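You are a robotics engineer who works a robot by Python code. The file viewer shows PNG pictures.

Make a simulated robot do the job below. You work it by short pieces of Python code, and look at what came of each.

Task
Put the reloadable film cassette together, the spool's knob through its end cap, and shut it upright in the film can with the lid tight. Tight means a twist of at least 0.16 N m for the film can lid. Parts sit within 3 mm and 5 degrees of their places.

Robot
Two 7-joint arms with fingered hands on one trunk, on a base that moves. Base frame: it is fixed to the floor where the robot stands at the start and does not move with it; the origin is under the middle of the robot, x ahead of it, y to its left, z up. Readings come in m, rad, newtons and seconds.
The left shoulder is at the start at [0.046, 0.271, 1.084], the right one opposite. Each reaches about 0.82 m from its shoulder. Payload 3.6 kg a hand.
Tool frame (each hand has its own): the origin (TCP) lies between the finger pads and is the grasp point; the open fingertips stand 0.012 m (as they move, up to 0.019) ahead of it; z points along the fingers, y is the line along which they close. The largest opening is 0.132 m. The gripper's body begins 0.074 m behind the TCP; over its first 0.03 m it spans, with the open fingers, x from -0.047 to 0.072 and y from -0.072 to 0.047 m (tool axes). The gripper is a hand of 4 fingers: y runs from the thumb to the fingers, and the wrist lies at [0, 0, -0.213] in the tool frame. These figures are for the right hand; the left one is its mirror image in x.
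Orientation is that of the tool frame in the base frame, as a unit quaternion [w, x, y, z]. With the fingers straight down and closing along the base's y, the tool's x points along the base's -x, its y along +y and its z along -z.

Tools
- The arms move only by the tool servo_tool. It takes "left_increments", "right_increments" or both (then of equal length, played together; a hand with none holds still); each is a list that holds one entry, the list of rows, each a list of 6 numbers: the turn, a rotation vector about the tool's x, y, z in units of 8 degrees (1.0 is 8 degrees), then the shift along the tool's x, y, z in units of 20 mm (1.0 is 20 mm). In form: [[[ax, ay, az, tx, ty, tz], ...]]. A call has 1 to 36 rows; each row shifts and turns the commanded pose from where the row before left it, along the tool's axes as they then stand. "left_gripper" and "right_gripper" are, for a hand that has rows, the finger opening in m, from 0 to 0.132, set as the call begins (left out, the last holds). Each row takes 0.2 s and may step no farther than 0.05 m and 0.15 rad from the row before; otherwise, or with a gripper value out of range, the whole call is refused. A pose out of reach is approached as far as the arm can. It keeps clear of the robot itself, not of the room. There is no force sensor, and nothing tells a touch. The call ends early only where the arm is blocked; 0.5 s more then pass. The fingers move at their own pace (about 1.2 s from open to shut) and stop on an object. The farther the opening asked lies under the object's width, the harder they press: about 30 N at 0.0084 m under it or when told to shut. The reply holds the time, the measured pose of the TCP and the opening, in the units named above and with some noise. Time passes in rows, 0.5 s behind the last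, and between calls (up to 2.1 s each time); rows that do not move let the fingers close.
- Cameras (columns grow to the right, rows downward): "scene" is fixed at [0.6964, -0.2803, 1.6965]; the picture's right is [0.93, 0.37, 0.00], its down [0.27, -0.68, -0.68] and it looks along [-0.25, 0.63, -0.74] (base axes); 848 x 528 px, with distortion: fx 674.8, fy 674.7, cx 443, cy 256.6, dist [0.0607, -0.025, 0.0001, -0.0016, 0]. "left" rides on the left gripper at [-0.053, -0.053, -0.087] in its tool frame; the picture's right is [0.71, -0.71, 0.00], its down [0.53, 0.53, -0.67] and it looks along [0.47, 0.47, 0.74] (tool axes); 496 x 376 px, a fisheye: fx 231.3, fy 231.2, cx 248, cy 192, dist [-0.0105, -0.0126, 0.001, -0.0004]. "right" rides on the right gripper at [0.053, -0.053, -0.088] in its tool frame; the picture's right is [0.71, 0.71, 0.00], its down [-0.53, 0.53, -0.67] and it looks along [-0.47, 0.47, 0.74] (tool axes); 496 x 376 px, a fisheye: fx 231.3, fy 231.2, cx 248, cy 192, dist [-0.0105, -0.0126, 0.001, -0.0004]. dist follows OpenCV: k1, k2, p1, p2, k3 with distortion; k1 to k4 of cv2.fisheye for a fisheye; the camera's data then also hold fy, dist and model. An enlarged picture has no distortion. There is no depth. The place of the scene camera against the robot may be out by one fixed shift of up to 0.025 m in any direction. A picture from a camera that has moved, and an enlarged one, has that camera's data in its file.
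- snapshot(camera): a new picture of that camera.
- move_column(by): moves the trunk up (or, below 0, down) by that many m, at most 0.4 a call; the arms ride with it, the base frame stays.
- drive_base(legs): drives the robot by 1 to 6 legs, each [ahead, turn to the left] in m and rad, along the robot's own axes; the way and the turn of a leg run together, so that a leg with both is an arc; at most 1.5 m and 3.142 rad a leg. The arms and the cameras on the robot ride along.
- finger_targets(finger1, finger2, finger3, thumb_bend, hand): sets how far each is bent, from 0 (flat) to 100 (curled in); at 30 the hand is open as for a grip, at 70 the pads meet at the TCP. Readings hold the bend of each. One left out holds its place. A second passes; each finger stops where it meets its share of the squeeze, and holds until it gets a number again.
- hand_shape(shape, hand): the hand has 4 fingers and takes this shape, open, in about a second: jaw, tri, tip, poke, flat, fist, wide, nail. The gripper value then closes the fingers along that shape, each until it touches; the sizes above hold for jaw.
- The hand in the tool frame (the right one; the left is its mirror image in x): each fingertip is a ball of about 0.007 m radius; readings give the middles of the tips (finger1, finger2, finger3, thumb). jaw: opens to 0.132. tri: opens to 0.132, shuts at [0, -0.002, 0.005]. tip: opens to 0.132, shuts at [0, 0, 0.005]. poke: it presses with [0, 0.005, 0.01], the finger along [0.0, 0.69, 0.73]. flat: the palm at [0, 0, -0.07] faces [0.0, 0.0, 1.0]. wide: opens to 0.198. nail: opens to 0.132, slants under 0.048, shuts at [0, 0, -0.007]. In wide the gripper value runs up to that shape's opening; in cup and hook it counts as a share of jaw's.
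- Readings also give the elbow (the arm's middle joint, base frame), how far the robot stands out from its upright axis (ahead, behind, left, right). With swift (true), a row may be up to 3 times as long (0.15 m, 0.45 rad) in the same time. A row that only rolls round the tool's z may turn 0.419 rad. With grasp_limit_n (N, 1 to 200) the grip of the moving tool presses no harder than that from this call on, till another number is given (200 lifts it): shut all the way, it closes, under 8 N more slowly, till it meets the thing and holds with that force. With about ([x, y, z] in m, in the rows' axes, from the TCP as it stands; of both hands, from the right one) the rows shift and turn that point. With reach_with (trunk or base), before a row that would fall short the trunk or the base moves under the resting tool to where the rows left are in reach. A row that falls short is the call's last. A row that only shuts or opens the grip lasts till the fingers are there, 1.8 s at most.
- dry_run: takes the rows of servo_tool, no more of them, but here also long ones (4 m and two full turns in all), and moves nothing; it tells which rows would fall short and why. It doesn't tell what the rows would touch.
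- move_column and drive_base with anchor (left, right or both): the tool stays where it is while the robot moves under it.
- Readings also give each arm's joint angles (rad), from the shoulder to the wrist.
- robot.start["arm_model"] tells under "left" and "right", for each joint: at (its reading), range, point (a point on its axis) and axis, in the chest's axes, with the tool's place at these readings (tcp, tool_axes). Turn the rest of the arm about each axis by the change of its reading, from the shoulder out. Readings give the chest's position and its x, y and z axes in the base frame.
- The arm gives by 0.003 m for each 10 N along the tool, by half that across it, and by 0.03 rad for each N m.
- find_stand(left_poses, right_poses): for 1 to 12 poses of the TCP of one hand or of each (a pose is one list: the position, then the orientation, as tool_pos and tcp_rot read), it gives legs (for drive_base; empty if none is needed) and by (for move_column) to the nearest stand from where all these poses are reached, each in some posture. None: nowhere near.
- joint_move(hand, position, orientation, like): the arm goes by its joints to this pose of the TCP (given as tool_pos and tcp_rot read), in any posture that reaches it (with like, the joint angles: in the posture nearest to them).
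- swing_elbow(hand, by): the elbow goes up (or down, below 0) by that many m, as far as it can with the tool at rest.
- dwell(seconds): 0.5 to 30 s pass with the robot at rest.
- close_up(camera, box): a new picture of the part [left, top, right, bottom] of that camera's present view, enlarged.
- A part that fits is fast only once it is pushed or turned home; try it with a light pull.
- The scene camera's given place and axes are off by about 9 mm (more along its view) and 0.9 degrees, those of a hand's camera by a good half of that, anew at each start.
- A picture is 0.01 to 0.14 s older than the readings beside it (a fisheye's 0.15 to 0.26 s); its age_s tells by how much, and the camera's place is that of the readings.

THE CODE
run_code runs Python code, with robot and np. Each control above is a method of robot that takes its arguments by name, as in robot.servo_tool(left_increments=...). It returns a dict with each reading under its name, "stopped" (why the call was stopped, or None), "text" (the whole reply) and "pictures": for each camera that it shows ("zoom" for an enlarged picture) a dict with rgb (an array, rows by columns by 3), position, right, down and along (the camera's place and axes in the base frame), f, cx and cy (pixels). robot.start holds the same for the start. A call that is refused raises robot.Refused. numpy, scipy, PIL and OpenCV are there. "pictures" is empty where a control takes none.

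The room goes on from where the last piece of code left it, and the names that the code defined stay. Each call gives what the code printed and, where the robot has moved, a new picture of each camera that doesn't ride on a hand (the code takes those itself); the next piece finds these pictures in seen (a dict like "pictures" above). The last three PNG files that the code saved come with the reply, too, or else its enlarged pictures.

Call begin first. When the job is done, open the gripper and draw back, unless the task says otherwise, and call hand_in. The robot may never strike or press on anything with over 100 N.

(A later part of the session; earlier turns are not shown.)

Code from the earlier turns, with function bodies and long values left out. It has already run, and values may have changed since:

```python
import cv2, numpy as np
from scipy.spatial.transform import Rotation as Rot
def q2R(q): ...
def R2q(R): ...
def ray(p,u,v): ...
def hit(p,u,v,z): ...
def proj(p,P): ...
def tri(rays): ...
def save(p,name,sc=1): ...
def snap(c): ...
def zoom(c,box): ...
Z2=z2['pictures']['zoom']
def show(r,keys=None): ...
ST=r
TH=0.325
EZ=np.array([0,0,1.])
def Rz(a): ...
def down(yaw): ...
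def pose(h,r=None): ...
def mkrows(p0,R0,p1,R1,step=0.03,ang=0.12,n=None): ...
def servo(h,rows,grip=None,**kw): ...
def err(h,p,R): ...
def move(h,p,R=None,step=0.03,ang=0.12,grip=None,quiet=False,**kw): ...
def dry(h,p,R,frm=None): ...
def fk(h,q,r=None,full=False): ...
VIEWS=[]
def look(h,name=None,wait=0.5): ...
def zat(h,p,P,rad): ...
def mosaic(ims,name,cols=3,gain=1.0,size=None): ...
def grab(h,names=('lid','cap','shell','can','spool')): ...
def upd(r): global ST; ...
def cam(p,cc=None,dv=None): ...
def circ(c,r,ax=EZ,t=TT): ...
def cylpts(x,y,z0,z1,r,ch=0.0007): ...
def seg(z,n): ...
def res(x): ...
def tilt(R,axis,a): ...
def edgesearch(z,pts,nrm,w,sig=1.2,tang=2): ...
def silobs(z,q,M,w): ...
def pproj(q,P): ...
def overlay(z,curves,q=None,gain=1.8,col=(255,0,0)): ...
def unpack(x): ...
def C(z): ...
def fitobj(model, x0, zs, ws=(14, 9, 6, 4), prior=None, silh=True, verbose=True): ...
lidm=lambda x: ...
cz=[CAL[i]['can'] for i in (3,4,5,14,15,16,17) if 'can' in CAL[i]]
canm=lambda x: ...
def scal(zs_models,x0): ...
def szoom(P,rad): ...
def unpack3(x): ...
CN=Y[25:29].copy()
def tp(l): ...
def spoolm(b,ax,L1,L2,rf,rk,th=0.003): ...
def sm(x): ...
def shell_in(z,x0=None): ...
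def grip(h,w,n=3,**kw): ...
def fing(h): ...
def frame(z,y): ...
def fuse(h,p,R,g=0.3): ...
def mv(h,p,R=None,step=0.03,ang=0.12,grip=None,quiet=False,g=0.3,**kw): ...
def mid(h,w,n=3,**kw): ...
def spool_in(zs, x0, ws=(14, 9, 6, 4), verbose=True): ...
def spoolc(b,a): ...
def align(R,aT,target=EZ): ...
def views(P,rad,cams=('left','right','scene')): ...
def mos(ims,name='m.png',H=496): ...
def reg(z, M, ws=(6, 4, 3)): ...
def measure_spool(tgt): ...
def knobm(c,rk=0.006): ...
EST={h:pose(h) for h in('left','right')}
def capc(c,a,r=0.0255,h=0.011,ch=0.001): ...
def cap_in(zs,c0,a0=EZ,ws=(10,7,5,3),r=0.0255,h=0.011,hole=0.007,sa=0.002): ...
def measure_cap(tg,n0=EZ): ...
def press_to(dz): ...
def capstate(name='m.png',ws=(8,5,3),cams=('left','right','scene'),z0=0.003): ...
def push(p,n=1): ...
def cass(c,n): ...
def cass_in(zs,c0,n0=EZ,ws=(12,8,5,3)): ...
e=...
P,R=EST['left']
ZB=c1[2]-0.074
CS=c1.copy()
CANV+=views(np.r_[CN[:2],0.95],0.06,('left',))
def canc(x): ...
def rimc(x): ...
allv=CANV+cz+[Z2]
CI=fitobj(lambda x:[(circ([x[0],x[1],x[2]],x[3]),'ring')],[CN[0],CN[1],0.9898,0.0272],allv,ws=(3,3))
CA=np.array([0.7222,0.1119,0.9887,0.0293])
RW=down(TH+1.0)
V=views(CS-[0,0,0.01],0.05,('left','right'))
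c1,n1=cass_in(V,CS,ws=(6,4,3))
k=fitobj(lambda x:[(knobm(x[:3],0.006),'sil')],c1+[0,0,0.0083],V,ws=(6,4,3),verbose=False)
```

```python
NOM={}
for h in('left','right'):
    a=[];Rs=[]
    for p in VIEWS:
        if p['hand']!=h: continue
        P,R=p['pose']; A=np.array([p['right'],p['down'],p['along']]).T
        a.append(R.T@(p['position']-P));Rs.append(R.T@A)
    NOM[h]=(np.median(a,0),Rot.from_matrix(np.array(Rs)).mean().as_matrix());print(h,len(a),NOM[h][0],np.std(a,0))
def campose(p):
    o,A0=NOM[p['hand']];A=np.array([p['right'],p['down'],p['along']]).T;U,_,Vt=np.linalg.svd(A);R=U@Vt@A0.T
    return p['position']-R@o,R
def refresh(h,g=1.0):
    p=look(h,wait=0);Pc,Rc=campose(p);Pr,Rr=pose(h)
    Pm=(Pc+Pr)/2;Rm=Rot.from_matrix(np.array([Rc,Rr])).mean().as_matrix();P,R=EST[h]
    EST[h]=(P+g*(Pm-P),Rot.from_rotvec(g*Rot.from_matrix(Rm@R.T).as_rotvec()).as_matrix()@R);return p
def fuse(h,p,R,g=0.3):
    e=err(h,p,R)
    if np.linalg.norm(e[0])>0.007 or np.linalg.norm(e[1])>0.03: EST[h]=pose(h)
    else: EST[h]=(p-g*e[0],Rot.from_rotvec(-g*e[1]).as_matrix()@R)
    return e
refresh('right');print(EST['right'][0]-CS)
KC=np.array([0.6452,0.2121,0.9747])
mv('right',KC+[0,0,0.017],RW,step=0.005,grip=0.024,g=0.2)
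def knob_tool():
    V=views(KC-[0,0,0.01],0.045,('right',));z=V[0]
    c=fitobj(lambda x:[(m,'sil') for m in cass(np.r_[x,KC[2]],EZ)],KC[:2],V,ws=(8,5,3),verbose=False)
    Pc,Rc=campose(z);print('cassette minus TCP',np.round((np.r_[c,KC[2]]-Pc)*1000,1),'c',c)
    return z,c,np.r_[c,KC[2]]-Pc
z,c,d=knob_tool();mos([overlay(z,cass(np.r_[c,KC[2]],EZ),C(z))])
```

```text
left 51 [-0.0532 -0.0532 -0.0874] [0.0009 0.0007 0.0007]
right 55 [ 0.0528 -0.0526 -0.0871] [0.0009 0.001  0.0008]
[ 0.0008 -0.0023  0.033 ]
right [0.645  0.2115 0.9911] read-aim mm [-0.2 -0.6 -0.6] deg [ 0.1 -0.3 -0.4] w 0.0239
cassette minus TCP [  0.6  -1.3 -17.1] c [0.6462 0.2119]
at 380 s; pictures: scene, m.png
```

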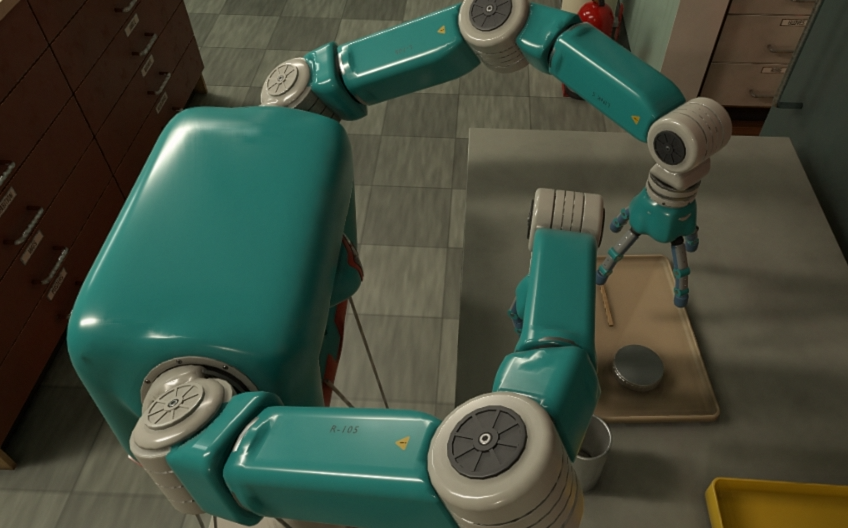

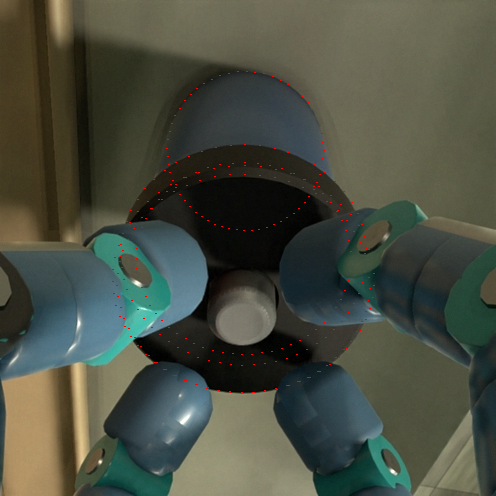

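```python
P,R=EST['right']
mv('right',P+[0.0003,-0.0008,-0.0052],RW,step=0.0015,g=0.0,grip=0.02)
grip('right',0.0,5,grasp_limit_n=12);fing('right')
P,R=EST['right'];mv('right',P+[0,0,0.011],RW,step=0.002,g=0.1);fing('right')
# a side view from the left hand
mv('left',[0.745,0.39,1.0],down(np.radians(113)))
def cass_meas(c0,n0=EZ,name='m.png',ws=(10,7,5,3)):
    V=views(c0-[0,0,0.028],0.062,('left','right'));c,n=cass_in(V,c0,n0,ws=ws)
    Pc,Rc=campose(V[1]);print('in tool',np.round(Rc.T@(c-Pc)*1000,1),Rc.T@n,'world',c,n)
    mos([overlay(z,cass(c,n),C(z)) for z in V],name,H=700);return c,n,V
c1,n1,V=cass_meas(KC+[0,0,0.009],name='m2.png')
for i in range(3):
    upd(robot.servo_tool(right_increments=[[[0,0,0,0,0,-0.6],[0,0,0,0,0,0.6],[0,0,0,0.5,0,0],[0,0,0,-0.5,0,0]]]))
c2,n2,V=cass_meas(c1);fing('right')
```

```text
right [0.6463 0.2116 0.9872] read-aim mm [0.8 0.4 0.8] deg [ 0.1 -0.3 -0.4] w 0.0203
right jaw w 0.0069 [69.0, 70.0, 70.0, 68.0] [[0.0082, -0.0006, 0.0047], [-0.0001, 0.0082, 0.0039], [-0.0082, -0.0004, 0.0039], [-0.0002, -0.0097, 0.0048]]
right [0.6447 0.2125 0.9978] read-aim mm [-0.8  1.3  0.4] deg [ 0.1 -0.3 -0.5] w 0.0001
right jaw w 0.0001 [69.0, 71.0, 70.0, 70.0] [[0.0082, -0.0006, 0.0047], [0.0006, 0.0048, 0.0053], [-0.0075, 0.0002, 0.0054], [0.0004, -0.0044, 0.0061]]
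left [0.7451 0.3896 1.0008] read-aim mm [ 0.1 -0.4  0.8] deg [-0.1  0.2 -0.2] w 0.1313
[ 0.6467  0.2114  0.9865 -0.0012  0.0021] res 0.71546868834683 99
in tool [ 1.1 -1.1 11.6] [-0.0284  0.0206 -0.9994] world [0.6467 0.2114 0.9865] [-0.0178  0.0296  0.9994]
[ 0.6462  0.2108  0.9871 -0.0024  0.0018] res 0.7750877539000465 100
in tool [ 0.6 -0.6 10.2] [-0.0193  0.0348 -0.9992] world [0.6462 0.2108 0.9871] [-0.0348  0.0254  0.9991]
right jaw w 0.0001 [70.0, 71.0, 71.0, 70.0] [[0.0064, -0.0001, 0.0039], [0.0001, 0.0036, 0.0042], [-0.0055, -0.0006, 0.0042], [0.0003, -0.0047, 0.0048]]
at 390 s; pictures: scene, m2.png, m.png
```

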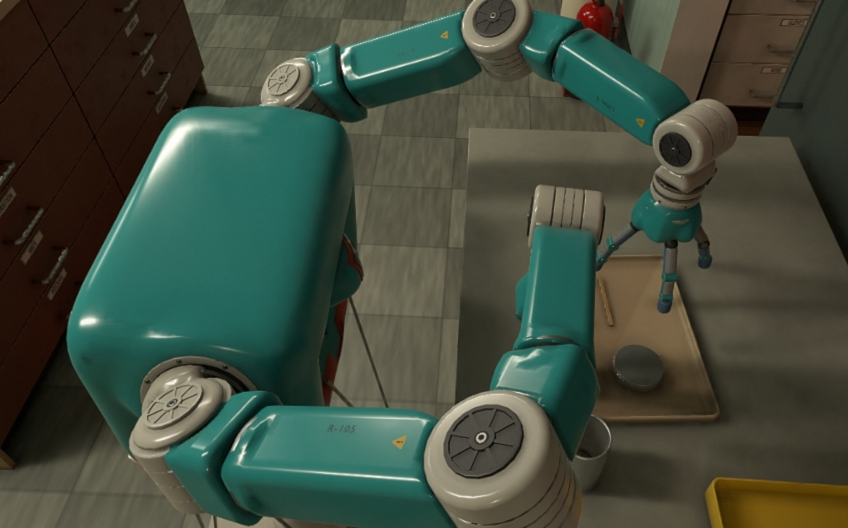

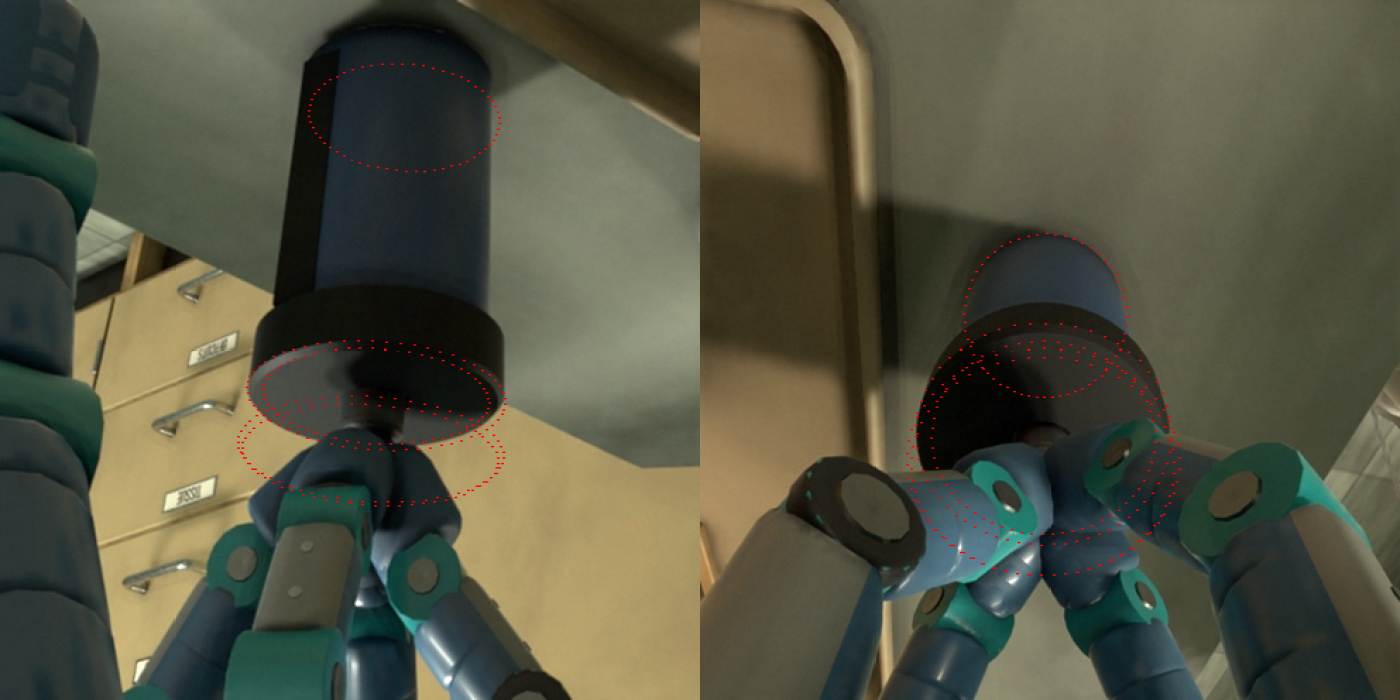

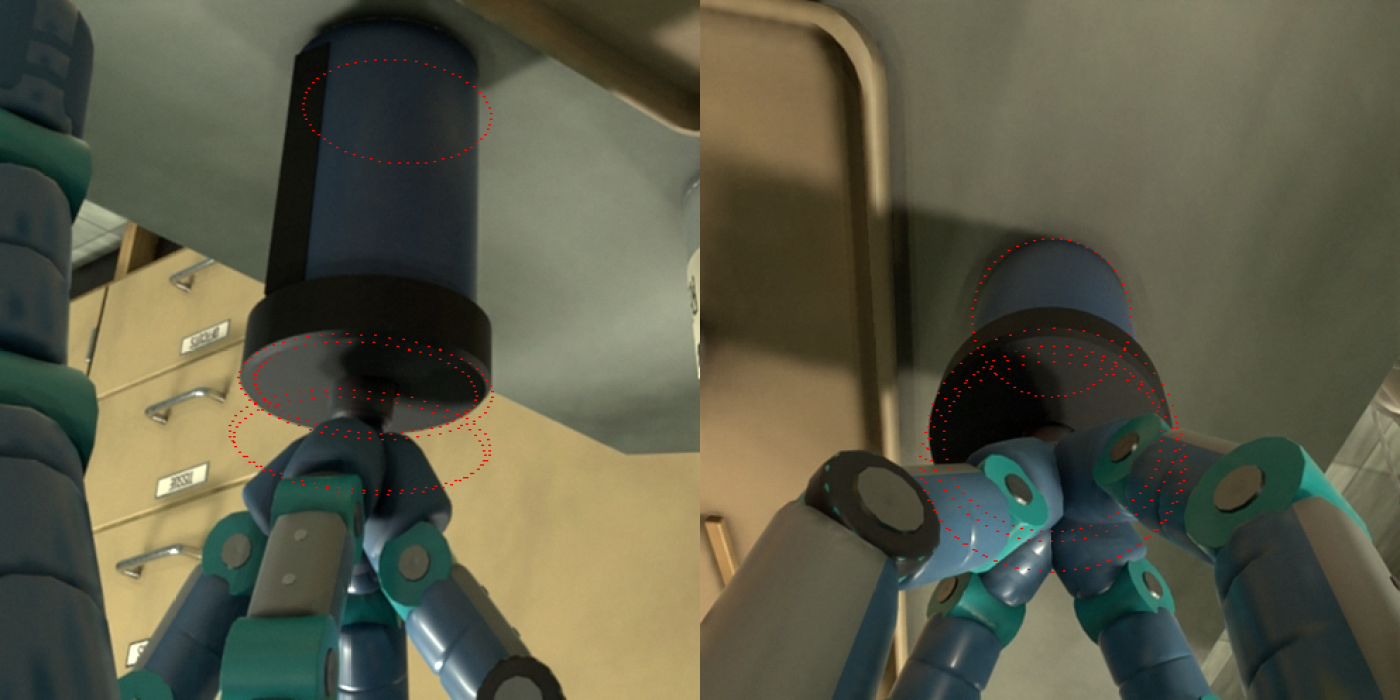

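```python
refresh('right')
mv('right',KC+[0,0,0.06],RW,step=0.012)
upd(robot.hand_shape(shape='nail',hand='right'))
RN=down(np.radians(127-90)+np.pi/2)   # pinch line across, splayed fingers clear of can and left hand
RN=down(np.radians(37))
print('splay dirs',RN[:,0],'to can',(CA[:3]-KC)/np.linalg.norm(CA[:3]-KC))
mv('right',KC+[0,0,0.03],RN,grip=0.024);print(ST['right_joint angles']);grip('right',0.024,4);fing('right')
refresh('right',0.5);mv('right',KC+[0,0,0.012],RN,step=0.005,g=0.2)
V=views(KC-[0,0,0.005],0.04,('left','right'));c,n=cass_in(V,KC,ws=(8,5,3));Pc,Rc=campose(V[1]);print(c-KC,n,c-Pc)
mos([overlay(z,cass(c,n),C(z),2.3) for z in V],H=700)
```

```text
right [0.6462 0.2123 1.0349] read-aim mm [1.  0.2 0.2] deg [-0.1  0.3  0.1] w 0.0001
splay dirs [-0.7986 -0.6018  0.    ] to can [ 0.6056 -0.7881  0.1101]
right [0.6449 0.2119 1.0047] read-aim mm [-0.3 -0.2 -0. ] deg [-0.4  0.2  0.2] w 0.0467
[2.04, 0.785, -1.522, 1.805, -1.096, 1.426, 2.627]
right nail w 0.0237 [8.0, 69.0, 7.0, 56.0] [[0.093, 0.0001, -0.006], [0.0, 0.0178, -0.0072], [-0.0942, 0.0001, -0.0073], [0.0002, -0.0178, -0.0069]]
right [0.645  0.2133 0.9871] read-aim mm [-0.2  1.2  0.4] deg [-0.2 -0.2 -0. ] w 0.0239
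[0.6471 0.2116 0.9759 0.0002 0.0002] res 0.4733483144188607 137
[ 0.0019 -0.0005  0.0012] [0.0027 0.0031 1.    ] [ 0.0015 -0.001  -0.0121]
at 397 s; pictures: scene, m.png
```

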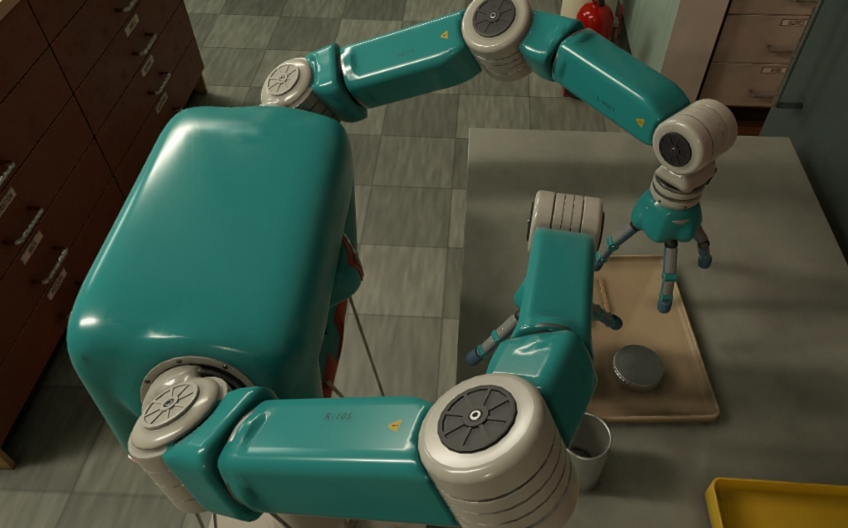

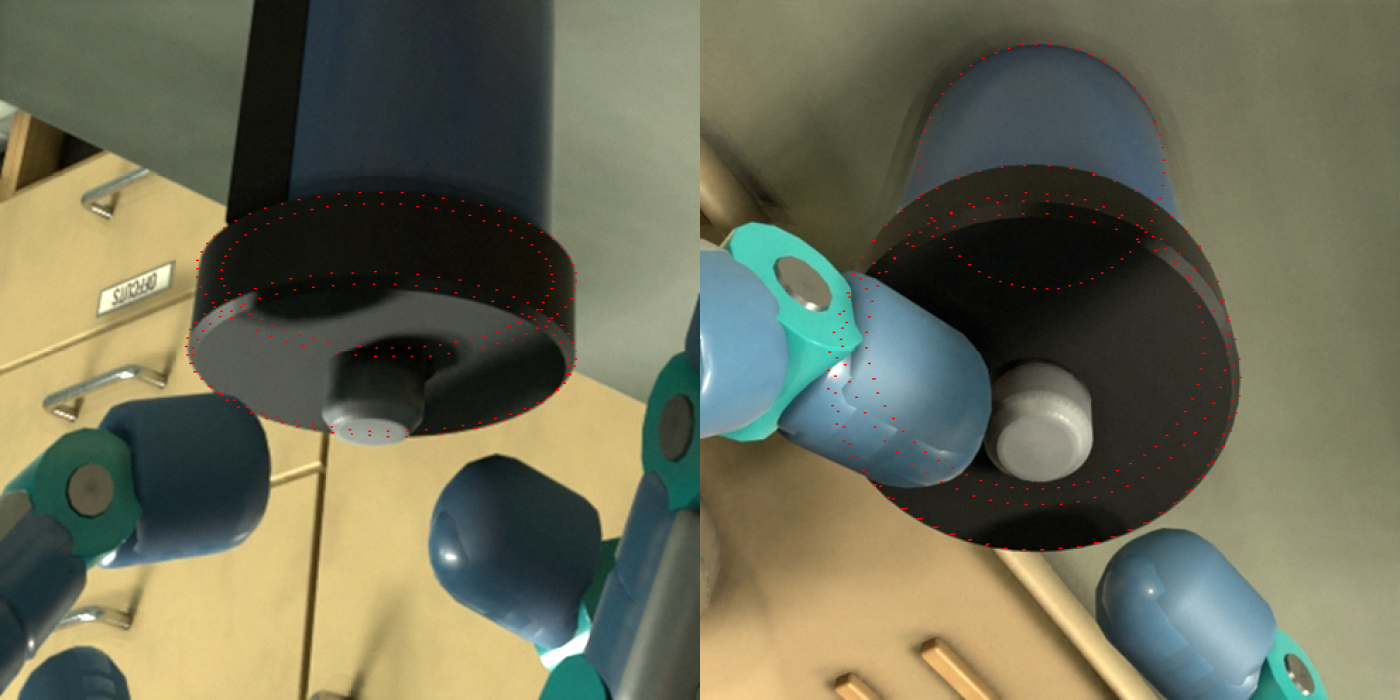

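```python
def pushh(h,p,n=1,step=0.001,R=None,**kw):
    p0,R0=EST[h];R=R0 if R is None else R
    r=servo(h,mkrows(p0,R0,p,R,step)+[[0]*6]*n,**kw);EST[h]=(p,R);return r
P,R=EST['right'];P=P+[0.001,-0.001,0]
for dz in(0.007,0.009,0.011,0.013):
    pushh('right',P-[0,0,dz],step=0.002);p=look('right',wait=0);zc=(campose(p)[0][2]+pose('right')[0][2])/2
    print(dz,'aim',round(P[2]-dz,4),'is',round(zc,4))
    if zc-(P[2]-dz)>0.0016: break
V0=views(KC+[0,0,0.0],0.035,('left',))
grip('right',0.0,5,grasp_limit_n=5);fing('right')
V1=views(KC+[0,0,0.0],0.035,('left',))
P,R=EST['right'];pushh('right',np.r_[P[:2],zc+0.009],step=0.004);fing('right')
V2=views(KC-[0,0,0.025],0.062,('left',))
mos([overlay(z,cass(KC+[0.001,0,0],EZ),C(z),2.3) for z in V0+V1+V2],H=640)
```

```text
0.007 aim 0.9798 is 0.9798
0.009 aim 0.9778 is 0.9776
0.011 aim 0.9758 is 0.9758
0.013 aim 0.9738 is 0.9746
right nail w 0.0117 [15.0, 73.0, 13.0, 61.0] [[0.088, 0.0, -0.0026], [-0.0002, 0.0107, -0.0079], [-0.0894, 0.0, -0.0034], [-0.0002, -0.0117, -0.0089]]
right nail w 0.0109 [24.0, 73.0, 23.0, 61.0] [[0.0793, 0.0007, 0.002], [-0.0002, 0.0107, -0.0079], [-0.08, -0.0007, 0.0016], [0.0002, -0.011, -0.0067]]
at 404 s; pictures: scene, m.png
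```

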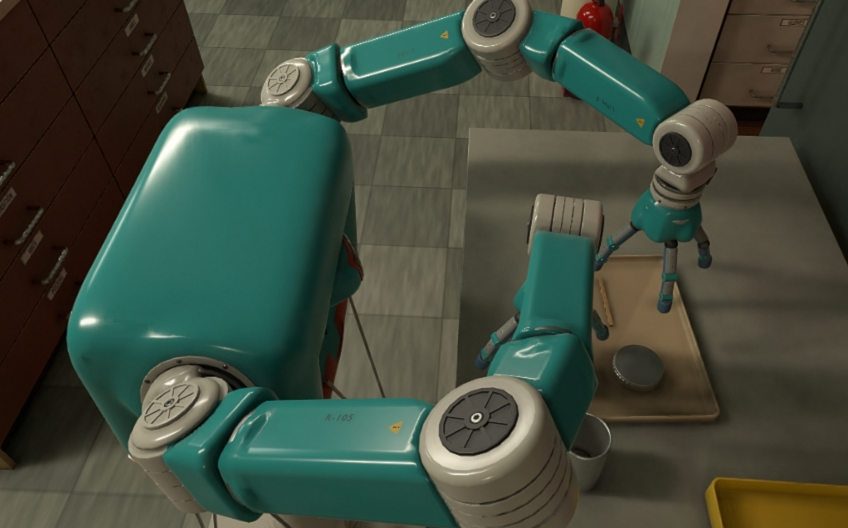

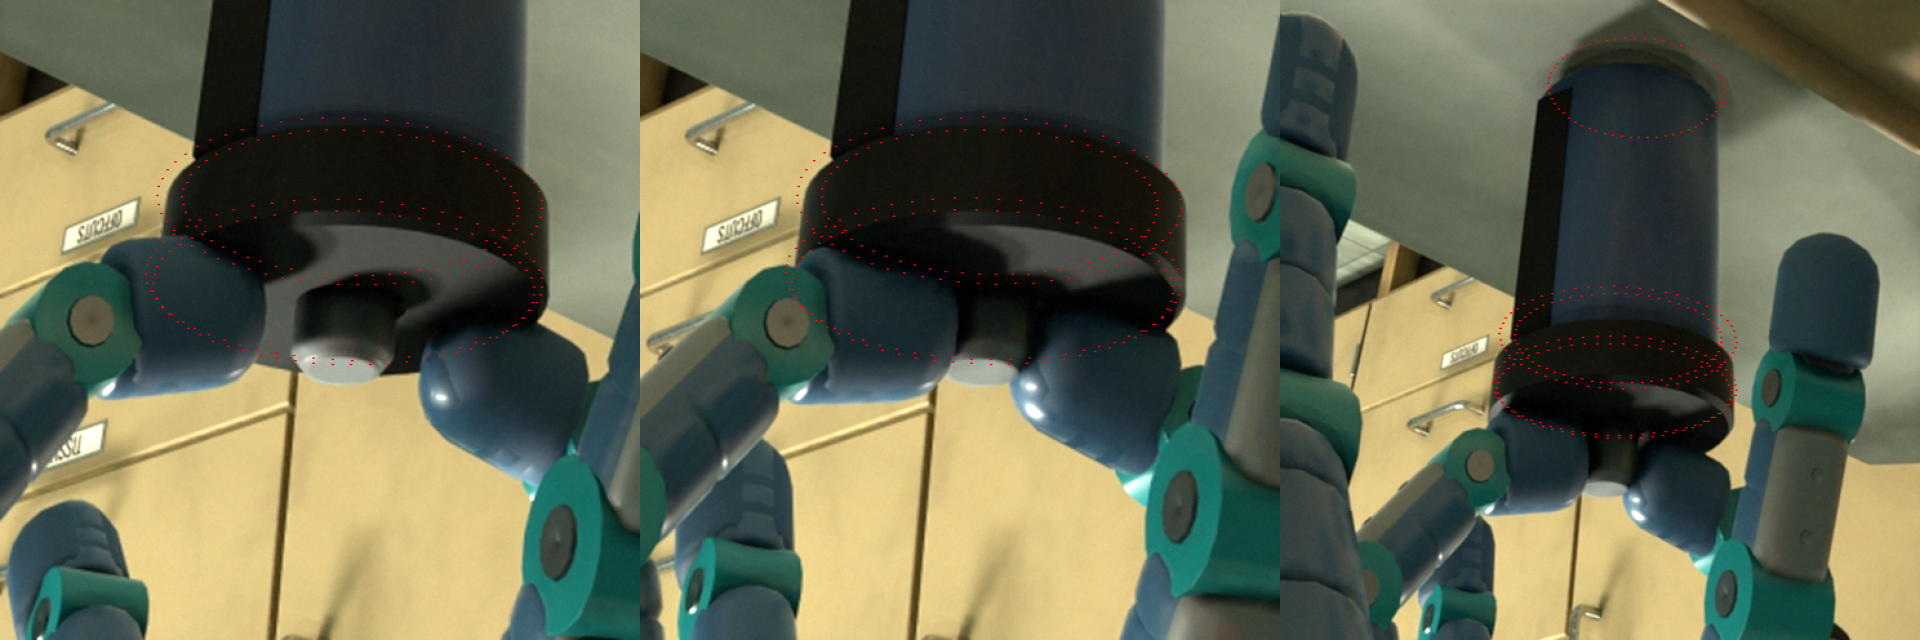

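```python
c1,n1,V=cass_meas(KC+[0.001,0,0.007],name='m2.png',ws=(6,4,3));za=V[1]
for i in range(3):
    upd(robot.servo_tool(right_increments=[[[0,0,0,0,0,-0.4],[0,0,0,0,0,0.4],[0,0,0,0.4,0,0],[0,0,0,-0.4,0,0],[0,0,0,0,0.4,0],[0,0,0,0,-0.4,0]]]));fing('right')
upd(robot.dwell(seconds=8));fing('right')
c2,n2,V=cass_meas(c1,n1,ws=(6,4,3))
```

```text
[ 0.6459  0.2114  0.9808  0.0012 -0.0009] res 0.49772267085947486 163
in tool [-0.3  0.6  2.5] [-0.0073 -0.0266 -0.9996] world [0.6459 0.2114 0.9808] [ 0.0167 -0.0126  0.9998]
right nail w 0.0109 [24.0, 73.0, 23.0, 61.0] [[0.0793, 0.0007, 0.002], [-0.0002, 0.0107, -0.0079], [-0.08, -0.0007, 0.0016], [0.0002, -0.011, -0.0067]]
right nail w 0.0109 [24.0, 73.0, 23.0, 61.0] [[0.0793, 0.0007, 0.002], [-0.0002, 0.0107, -0.0079], [-0.08, -0.0007, 0.0016], [0.0002, -0.011, -0.0067]]
right nail w 0.0109 [24.0, 73.0, 23.0, 61.0] [[0.0793, 0.0007, 0.002], [-0.0002, 0.0107, -0.0079], [-0.08, -0.0007, 0.0016], [0.0002, -0.011, -0.0067]]
right nail w 0.0001 [24.0, 76.0, 23.0, 88.0] [[0.0793, 0.0007, 0.002], [-0.0001, 0.0038, -0.0072], [-0.08, -0.0007, 0.0016], [0.0002, -0.0049, -0.0071]]
[ 0.6453  0.2101  0.9789 -0.0006  0.0002] res 0.7161188456355609 97
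in tool [ 0.9 -0.2  3.3] [-0.0013 -0.016  -0.9999] world [0.6453 0.2101 0.9789] [ 0.0081 -0.0097  0.9999]
at 419 s; pictures: scene, m2.png, m.png
```

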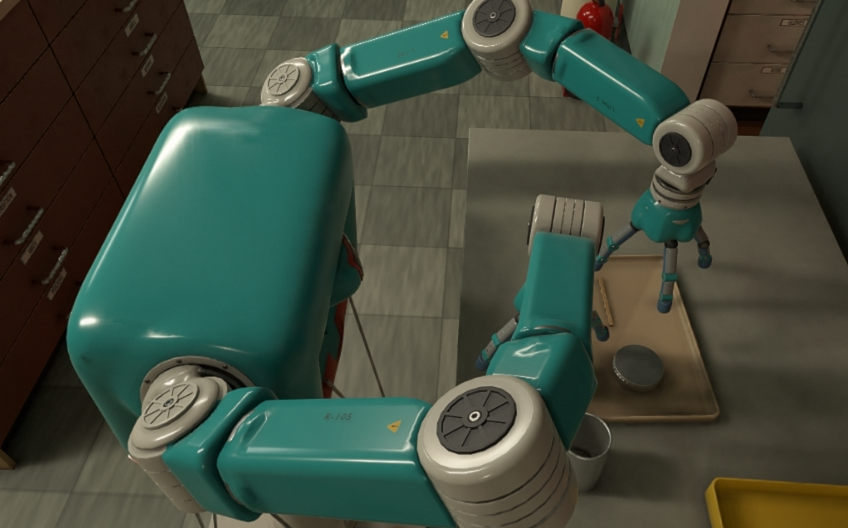

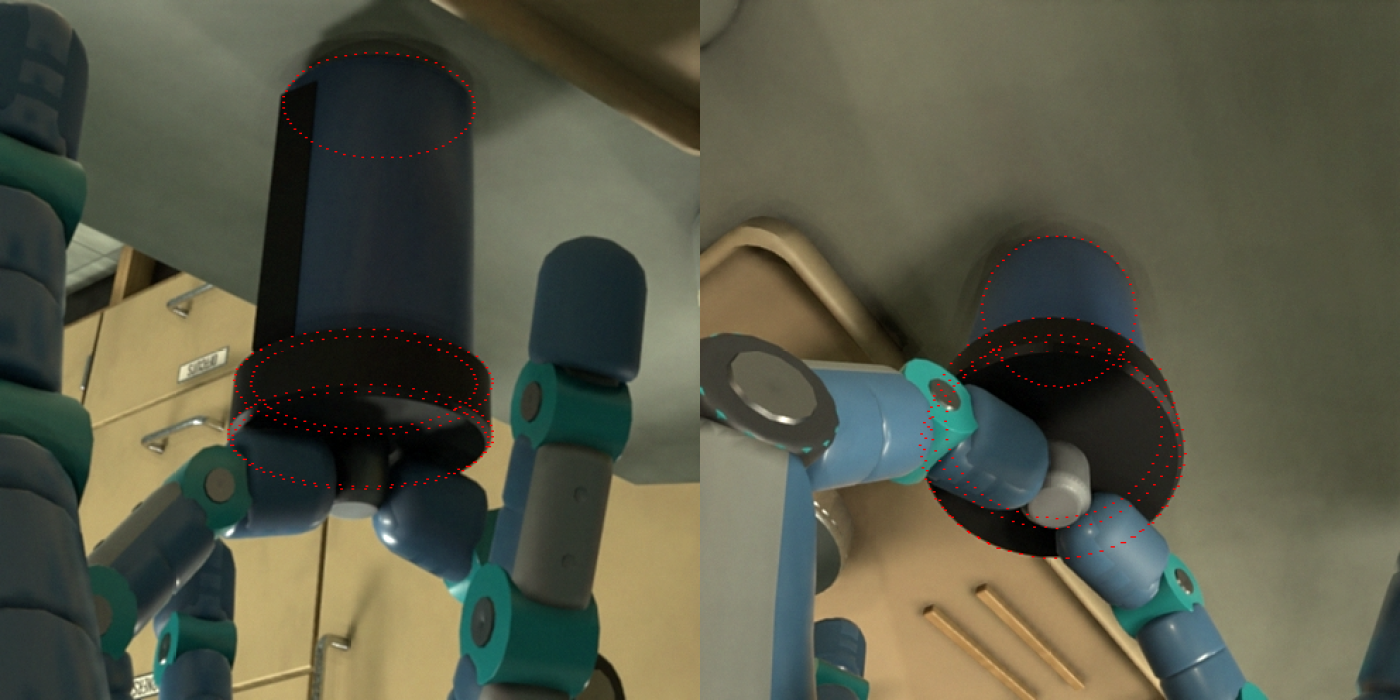

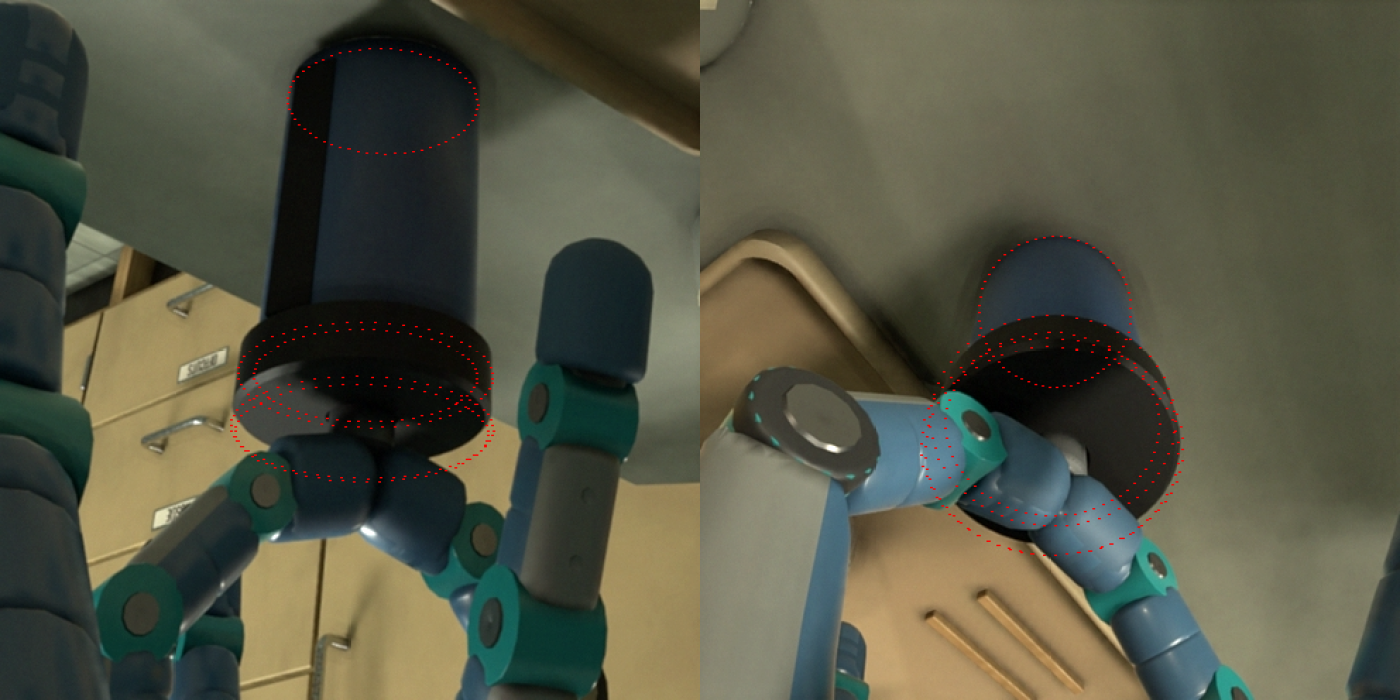

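```python
refresh('right');P,R=EST['right']
mv('right',P+[0,0,0.05],R,step=0.01)
upd(robot.hand_shape(shape='jaw',hand='right'))
mv('right',KC+[0,0,0.04],RW,grip=0.064,grasp_limit_n=9);grip('right',0.064,3)
V=views(KC-[0,0,0.028],0.062,('left','right'));c,n=cass_in(V,KC,ws=(16,12,8,5,3));print(c-KC,n)
k=fitobj(lambda x:[(knobm(x[:3],0.006),'sil')],c+[0,0,0.0083],V,ws=(6,4,3),verbose=False);print('knob',k-c)
mos([overlay(z,list(cass(c,n))+[knobm(k)],C(z)) for z in V],H=700)
```

```text
right [0.6458 0.2112 1.0348] read-aim mm [0.1 0.9 1.8] deg [ 0.   0.1 -0. ] w 0.0001
right [0.6459 0.2117 1.0158] read-aim mm [ 0.7 -0.4  1.1] deg [ 0.2 -0.1  0.3] w 0.0656
[0.6451 0.2108 0.9753 0.0003 0.0005] res 0.46942538506228193 180
[-0.0001 -0.0013  0.0006] [0.0046 0.0076 1.    ]
knob [-0.0004 -0.0004  0.0077]
at 424 s; pictures: scene, m.png
```

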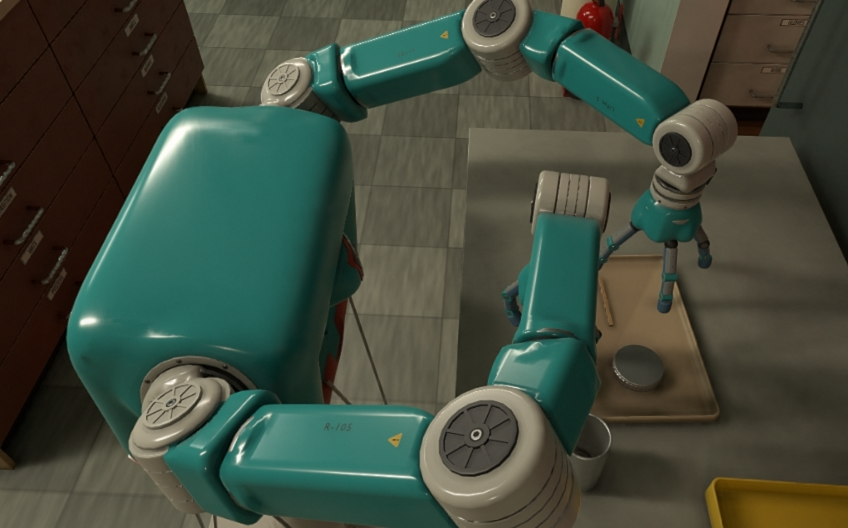

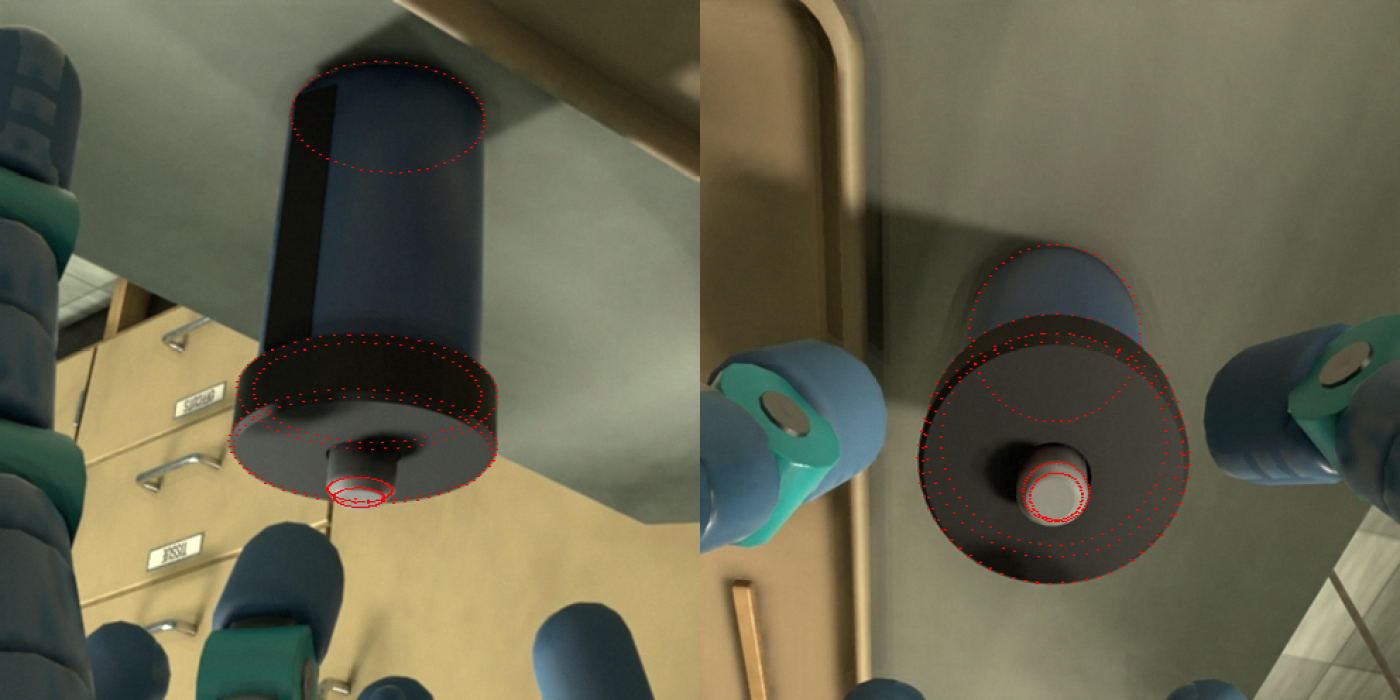

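```python
KC=np.r_[c[:2],0.9748];refresh('right',0.5)
mv('right',KC+[0,0,0.0012],RW,step=0.008,g=0.2)
grip('right',0.03,5,grasp_limit_n=9);fing('right')
P,R=EST['right'];mv('right',P+[0,0,0.007],RW,step=0.003,g=0.1)
c1,n1,V=cass_meas(KC+[0,0,0.007],name='m2.png',ws=(8,6,4,3))
upd(robot.dwell(seconds=10));fing('right')
c2,n2,V=cass_meas(c1,n1,ws=(8,6,4,3))
```

```text
right [0.6428 0.2119 0.9757] read-aim mm [-2.3  1.1 -0.3] deg [ 0.3 -0.   0.1] w 0.0641
right jaw w 0.046 [56.0, 56.0, 56.0, 56.0] [[0.0296, 0.0005, 0.0047], [-0.0006, 0.0289, 0.0053], [-0.0289, 0.0003, 0.0042], [-0.0002, -0.0294, 0.0046]]
right [0.6443 0.2104 0.9822] read-aim mm [-0.4 -0.6 -0.7] deg [0.1 0.5 0. ] w 0.046
[0.6442 0.2116 0.9834 0.0004 0.0008] res 0.6433792602288158 177
in tool [-0.6  1.3  0.2] [-0.0124  0.0058 -0.9999] world [0.6442 0.2116 0.9834] [0.0059 0.0113 0.9999]
right jaw w 0.0461 [56.0, 56.0, 57.0, 56.0] [[0.0296, 0.0005, 0.0047], [-0.0006, 0.0289, 0.0053], [-0.0289, 0.0003, 0.0042], [-0.0002, -0.0294, 0.0046]]
[ 0.6443  0.2114  0.9837  0.0001 -0.0009] res 0.5902868308294189 180
in tool [-0.3  1.2 -0.1] [-0.0005  0.0017 -1.    ] world [0.6443 0.2114 0.9837] [ 0.007  -0.0012  1.    ]
at 439 s; pictures: scene, m2.png, m.png
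```

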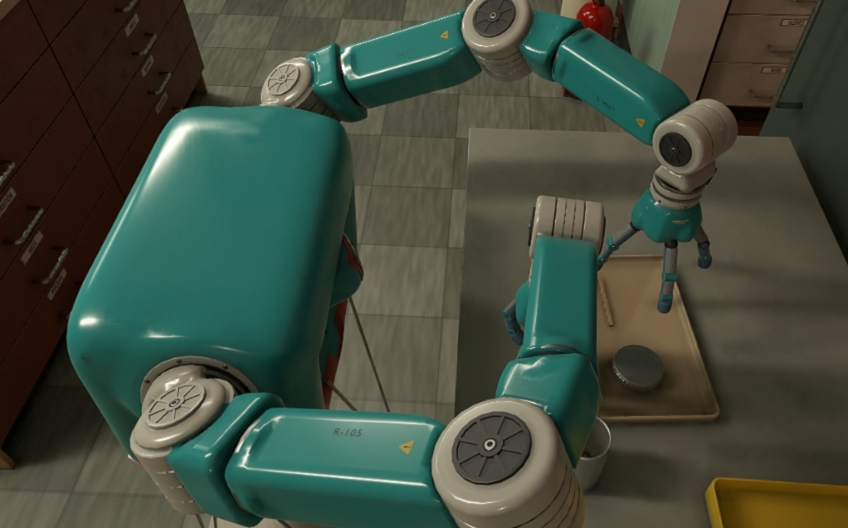

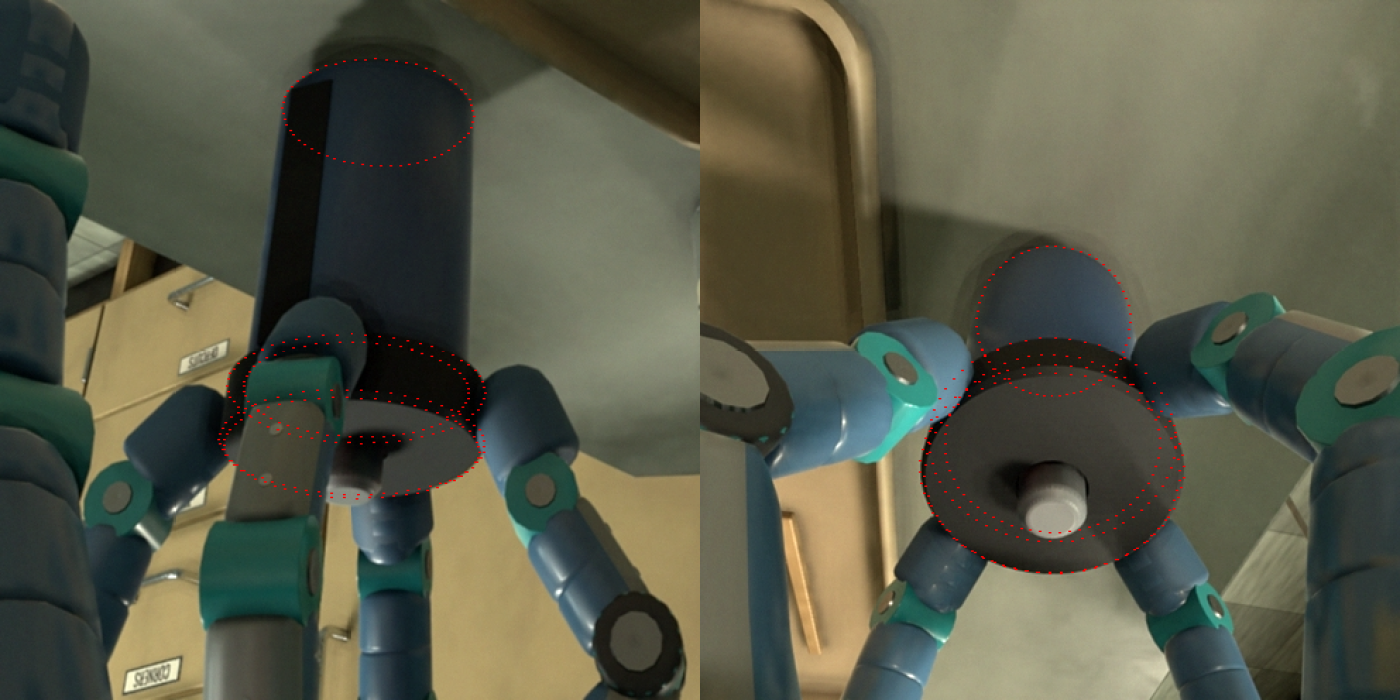

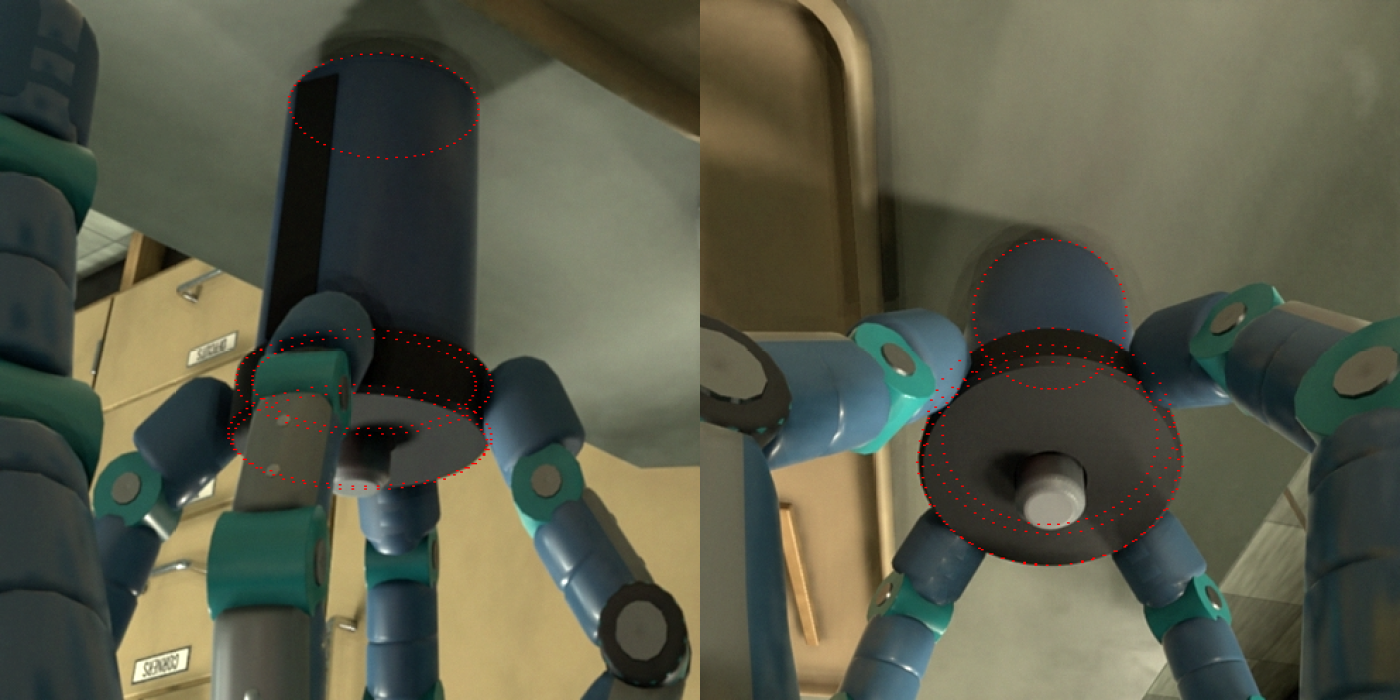

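```python
cT=np.array([-0.0004,0.001,0.0]);nT=np.array([-0.005,0.003,-1.0])
mv('left',[0.74,0.39,1.04],down(np.radians(131)))
P,R=EST['right'];mv('right',np.r_[P[:2],1.08],RW,step=0.015)
RX=align(down(np.radians(135)),nT/np.linalg.norm(nT))
tg=np.array([CA[0],CA[1],1.08]);mv('right',tg-RX@cT,RX,step=0.015);print(ST['right_joint angles'])
refresh('right',0.5)
tg[2]=CA[2]+0.074+0.005;mv('right',tg-RX@cT,RX,step=0.004)
def meas_can(tg,n0=EZ,ctr=None,rad=0.07):
    V=views(np.r_[CA[:2],CA[2]+0.01] if ctr is None else ctr,rad,('left','right'))
    V2=[reg(z,canc(CA),ws=(5,3,3)) for z in V];print([(round(float(a['cx']-b['cx']),1),round(float(a['cy']-b['cy']),1)) for a,b in zip(V2,V)])
    c,n=cass_in(V2,tg,n0,ws=(7,5,3));print('top offset',np.round((c-CA[:3])*1000,1),'bottom offset',np.round((c-n*0.074-CA[:3])*1000,1),n)
    mos([overlay(z,list(cass(c,n))+[canc(CA)],C(z)) for z in V2],H=800);return c,n
c1,n1=meas_can(tg)
```

```text
left [0.741  0.3889 1.0399] read-aim mm [ 1.  -1.1 -0.1] deg [ 0.1 -0.  -0.2] w 0.1313
right [0.6442 0.2116 1.0807] read-aim mm [-0.4  0.6  0.7] deg [0.1 0.5 0. ] w 0.0461
right [0.7206 0.1127 1.0797] read-aim mm [-2.6  0.4 -0.3] deg [ 0.2  0.1 -0.2] w 0.0461
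[1.861, 1.045, -1.208, 1.707, -1.154, 1.784, 0.675]
right [0.7225 0.1124 1.067 ] read-aim mm [-0.7  0.1 -0.7] deg [0.1 0.1 0.2] w 0.0467
[(-2.7, 1.5), (2.6, 0.6)]
[ 0.7231  0.1116  1.0678 -0.0002 -0.0009] res 0.28990093830480373 117
top offset [ 0.9 -0.3 79.1] bottom offset [1.1 0.6 5.2] [-0.0035 -0.0124  0.9999]
at 447 s; pictures: scene, m.png
```

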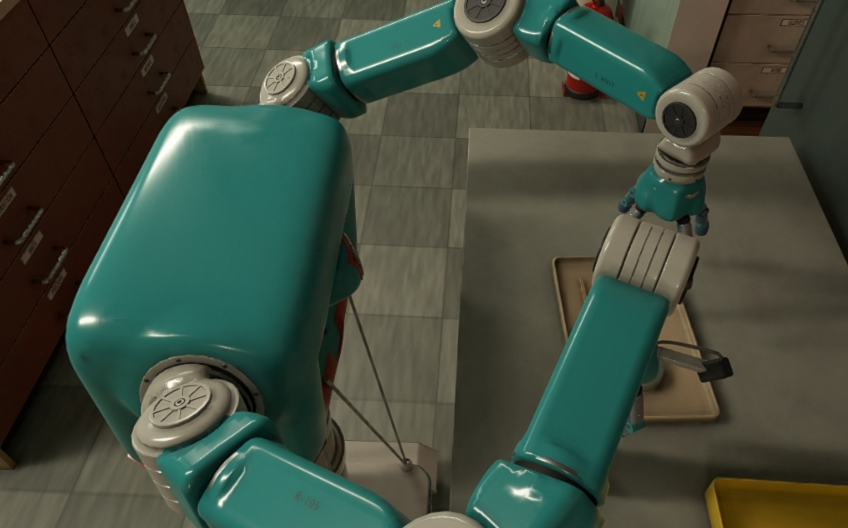

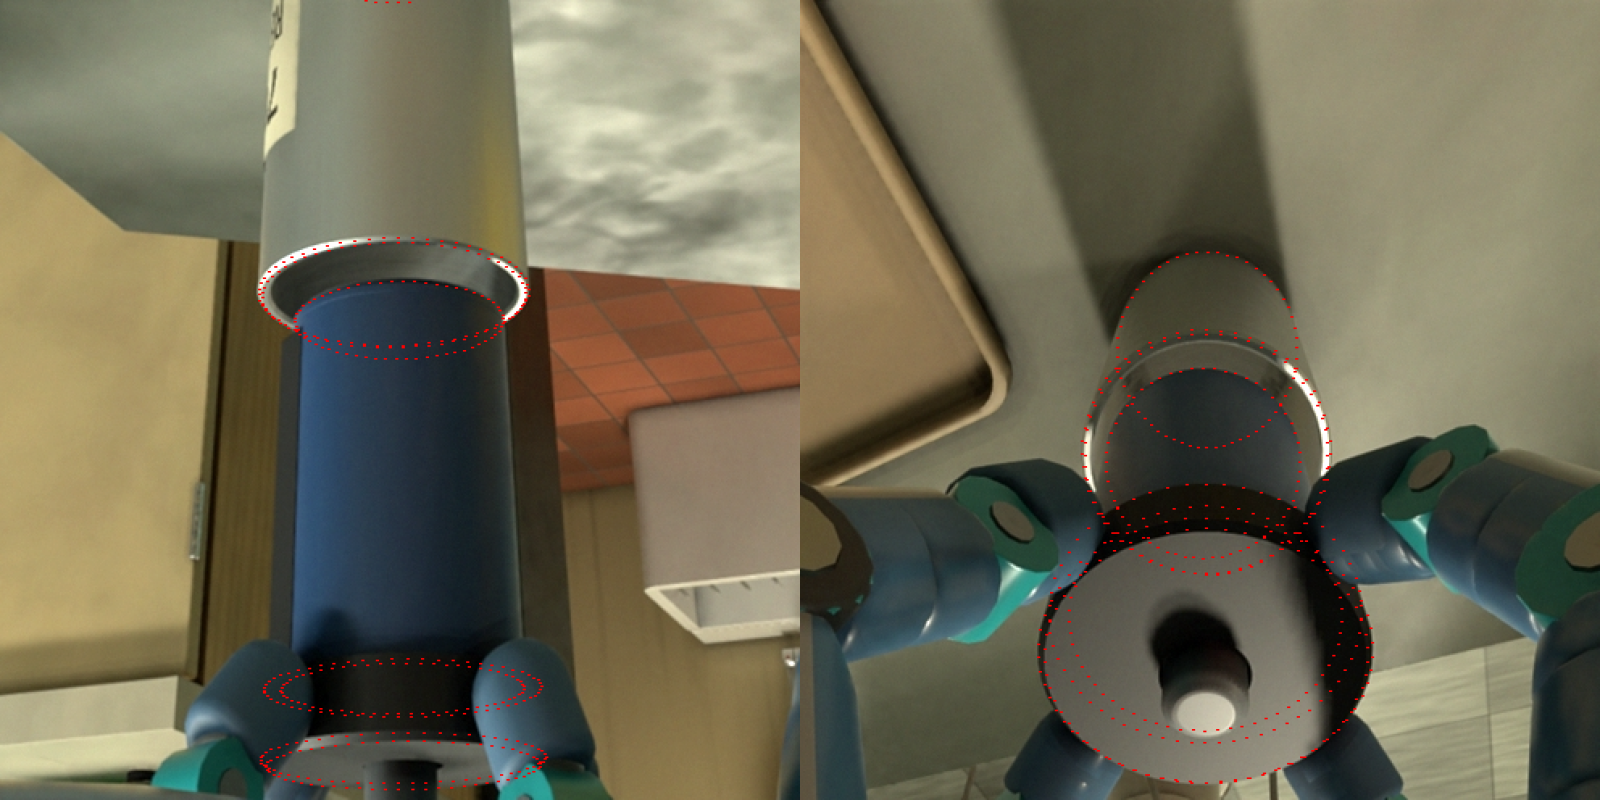

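```python
P,R=EST['right'];cT=R.T@(c1-P);nT=R.T@(n1+0.3*EZ);nT/=np.linalg.norm(nT);RX=align(R,nT)
tg=np.array([CA[0]+0.0008,CA[1],CA[2]+0.074+0.004]);pushh('right',tg-RX@cT,0,R=RX)
tg[2]=CA[2]+0.074-0.018;pushh('right',tg-RX@cT,0,step=0.002);print(np.round(err('right',*EST['right'])[0]*1000,1))
c1,n1=meas_can(tg,ctr=np.r_[CA[:2],0.975],rad=0.08)
```

```text
[-0.6  0.6  1.6]
[(-3.3, 0.8), (-0.6, 0.0)]
[0.7245 0.1129 1.0432 0.0013 0.0012] res 0.5126759802547287 109
top offset [ 2.3  1.  54.5] bottom offset [  1.   -0.3 -19.5] [0.0186 0.0174 0.9997]
at 451 s; pictures: scene, m.png
```

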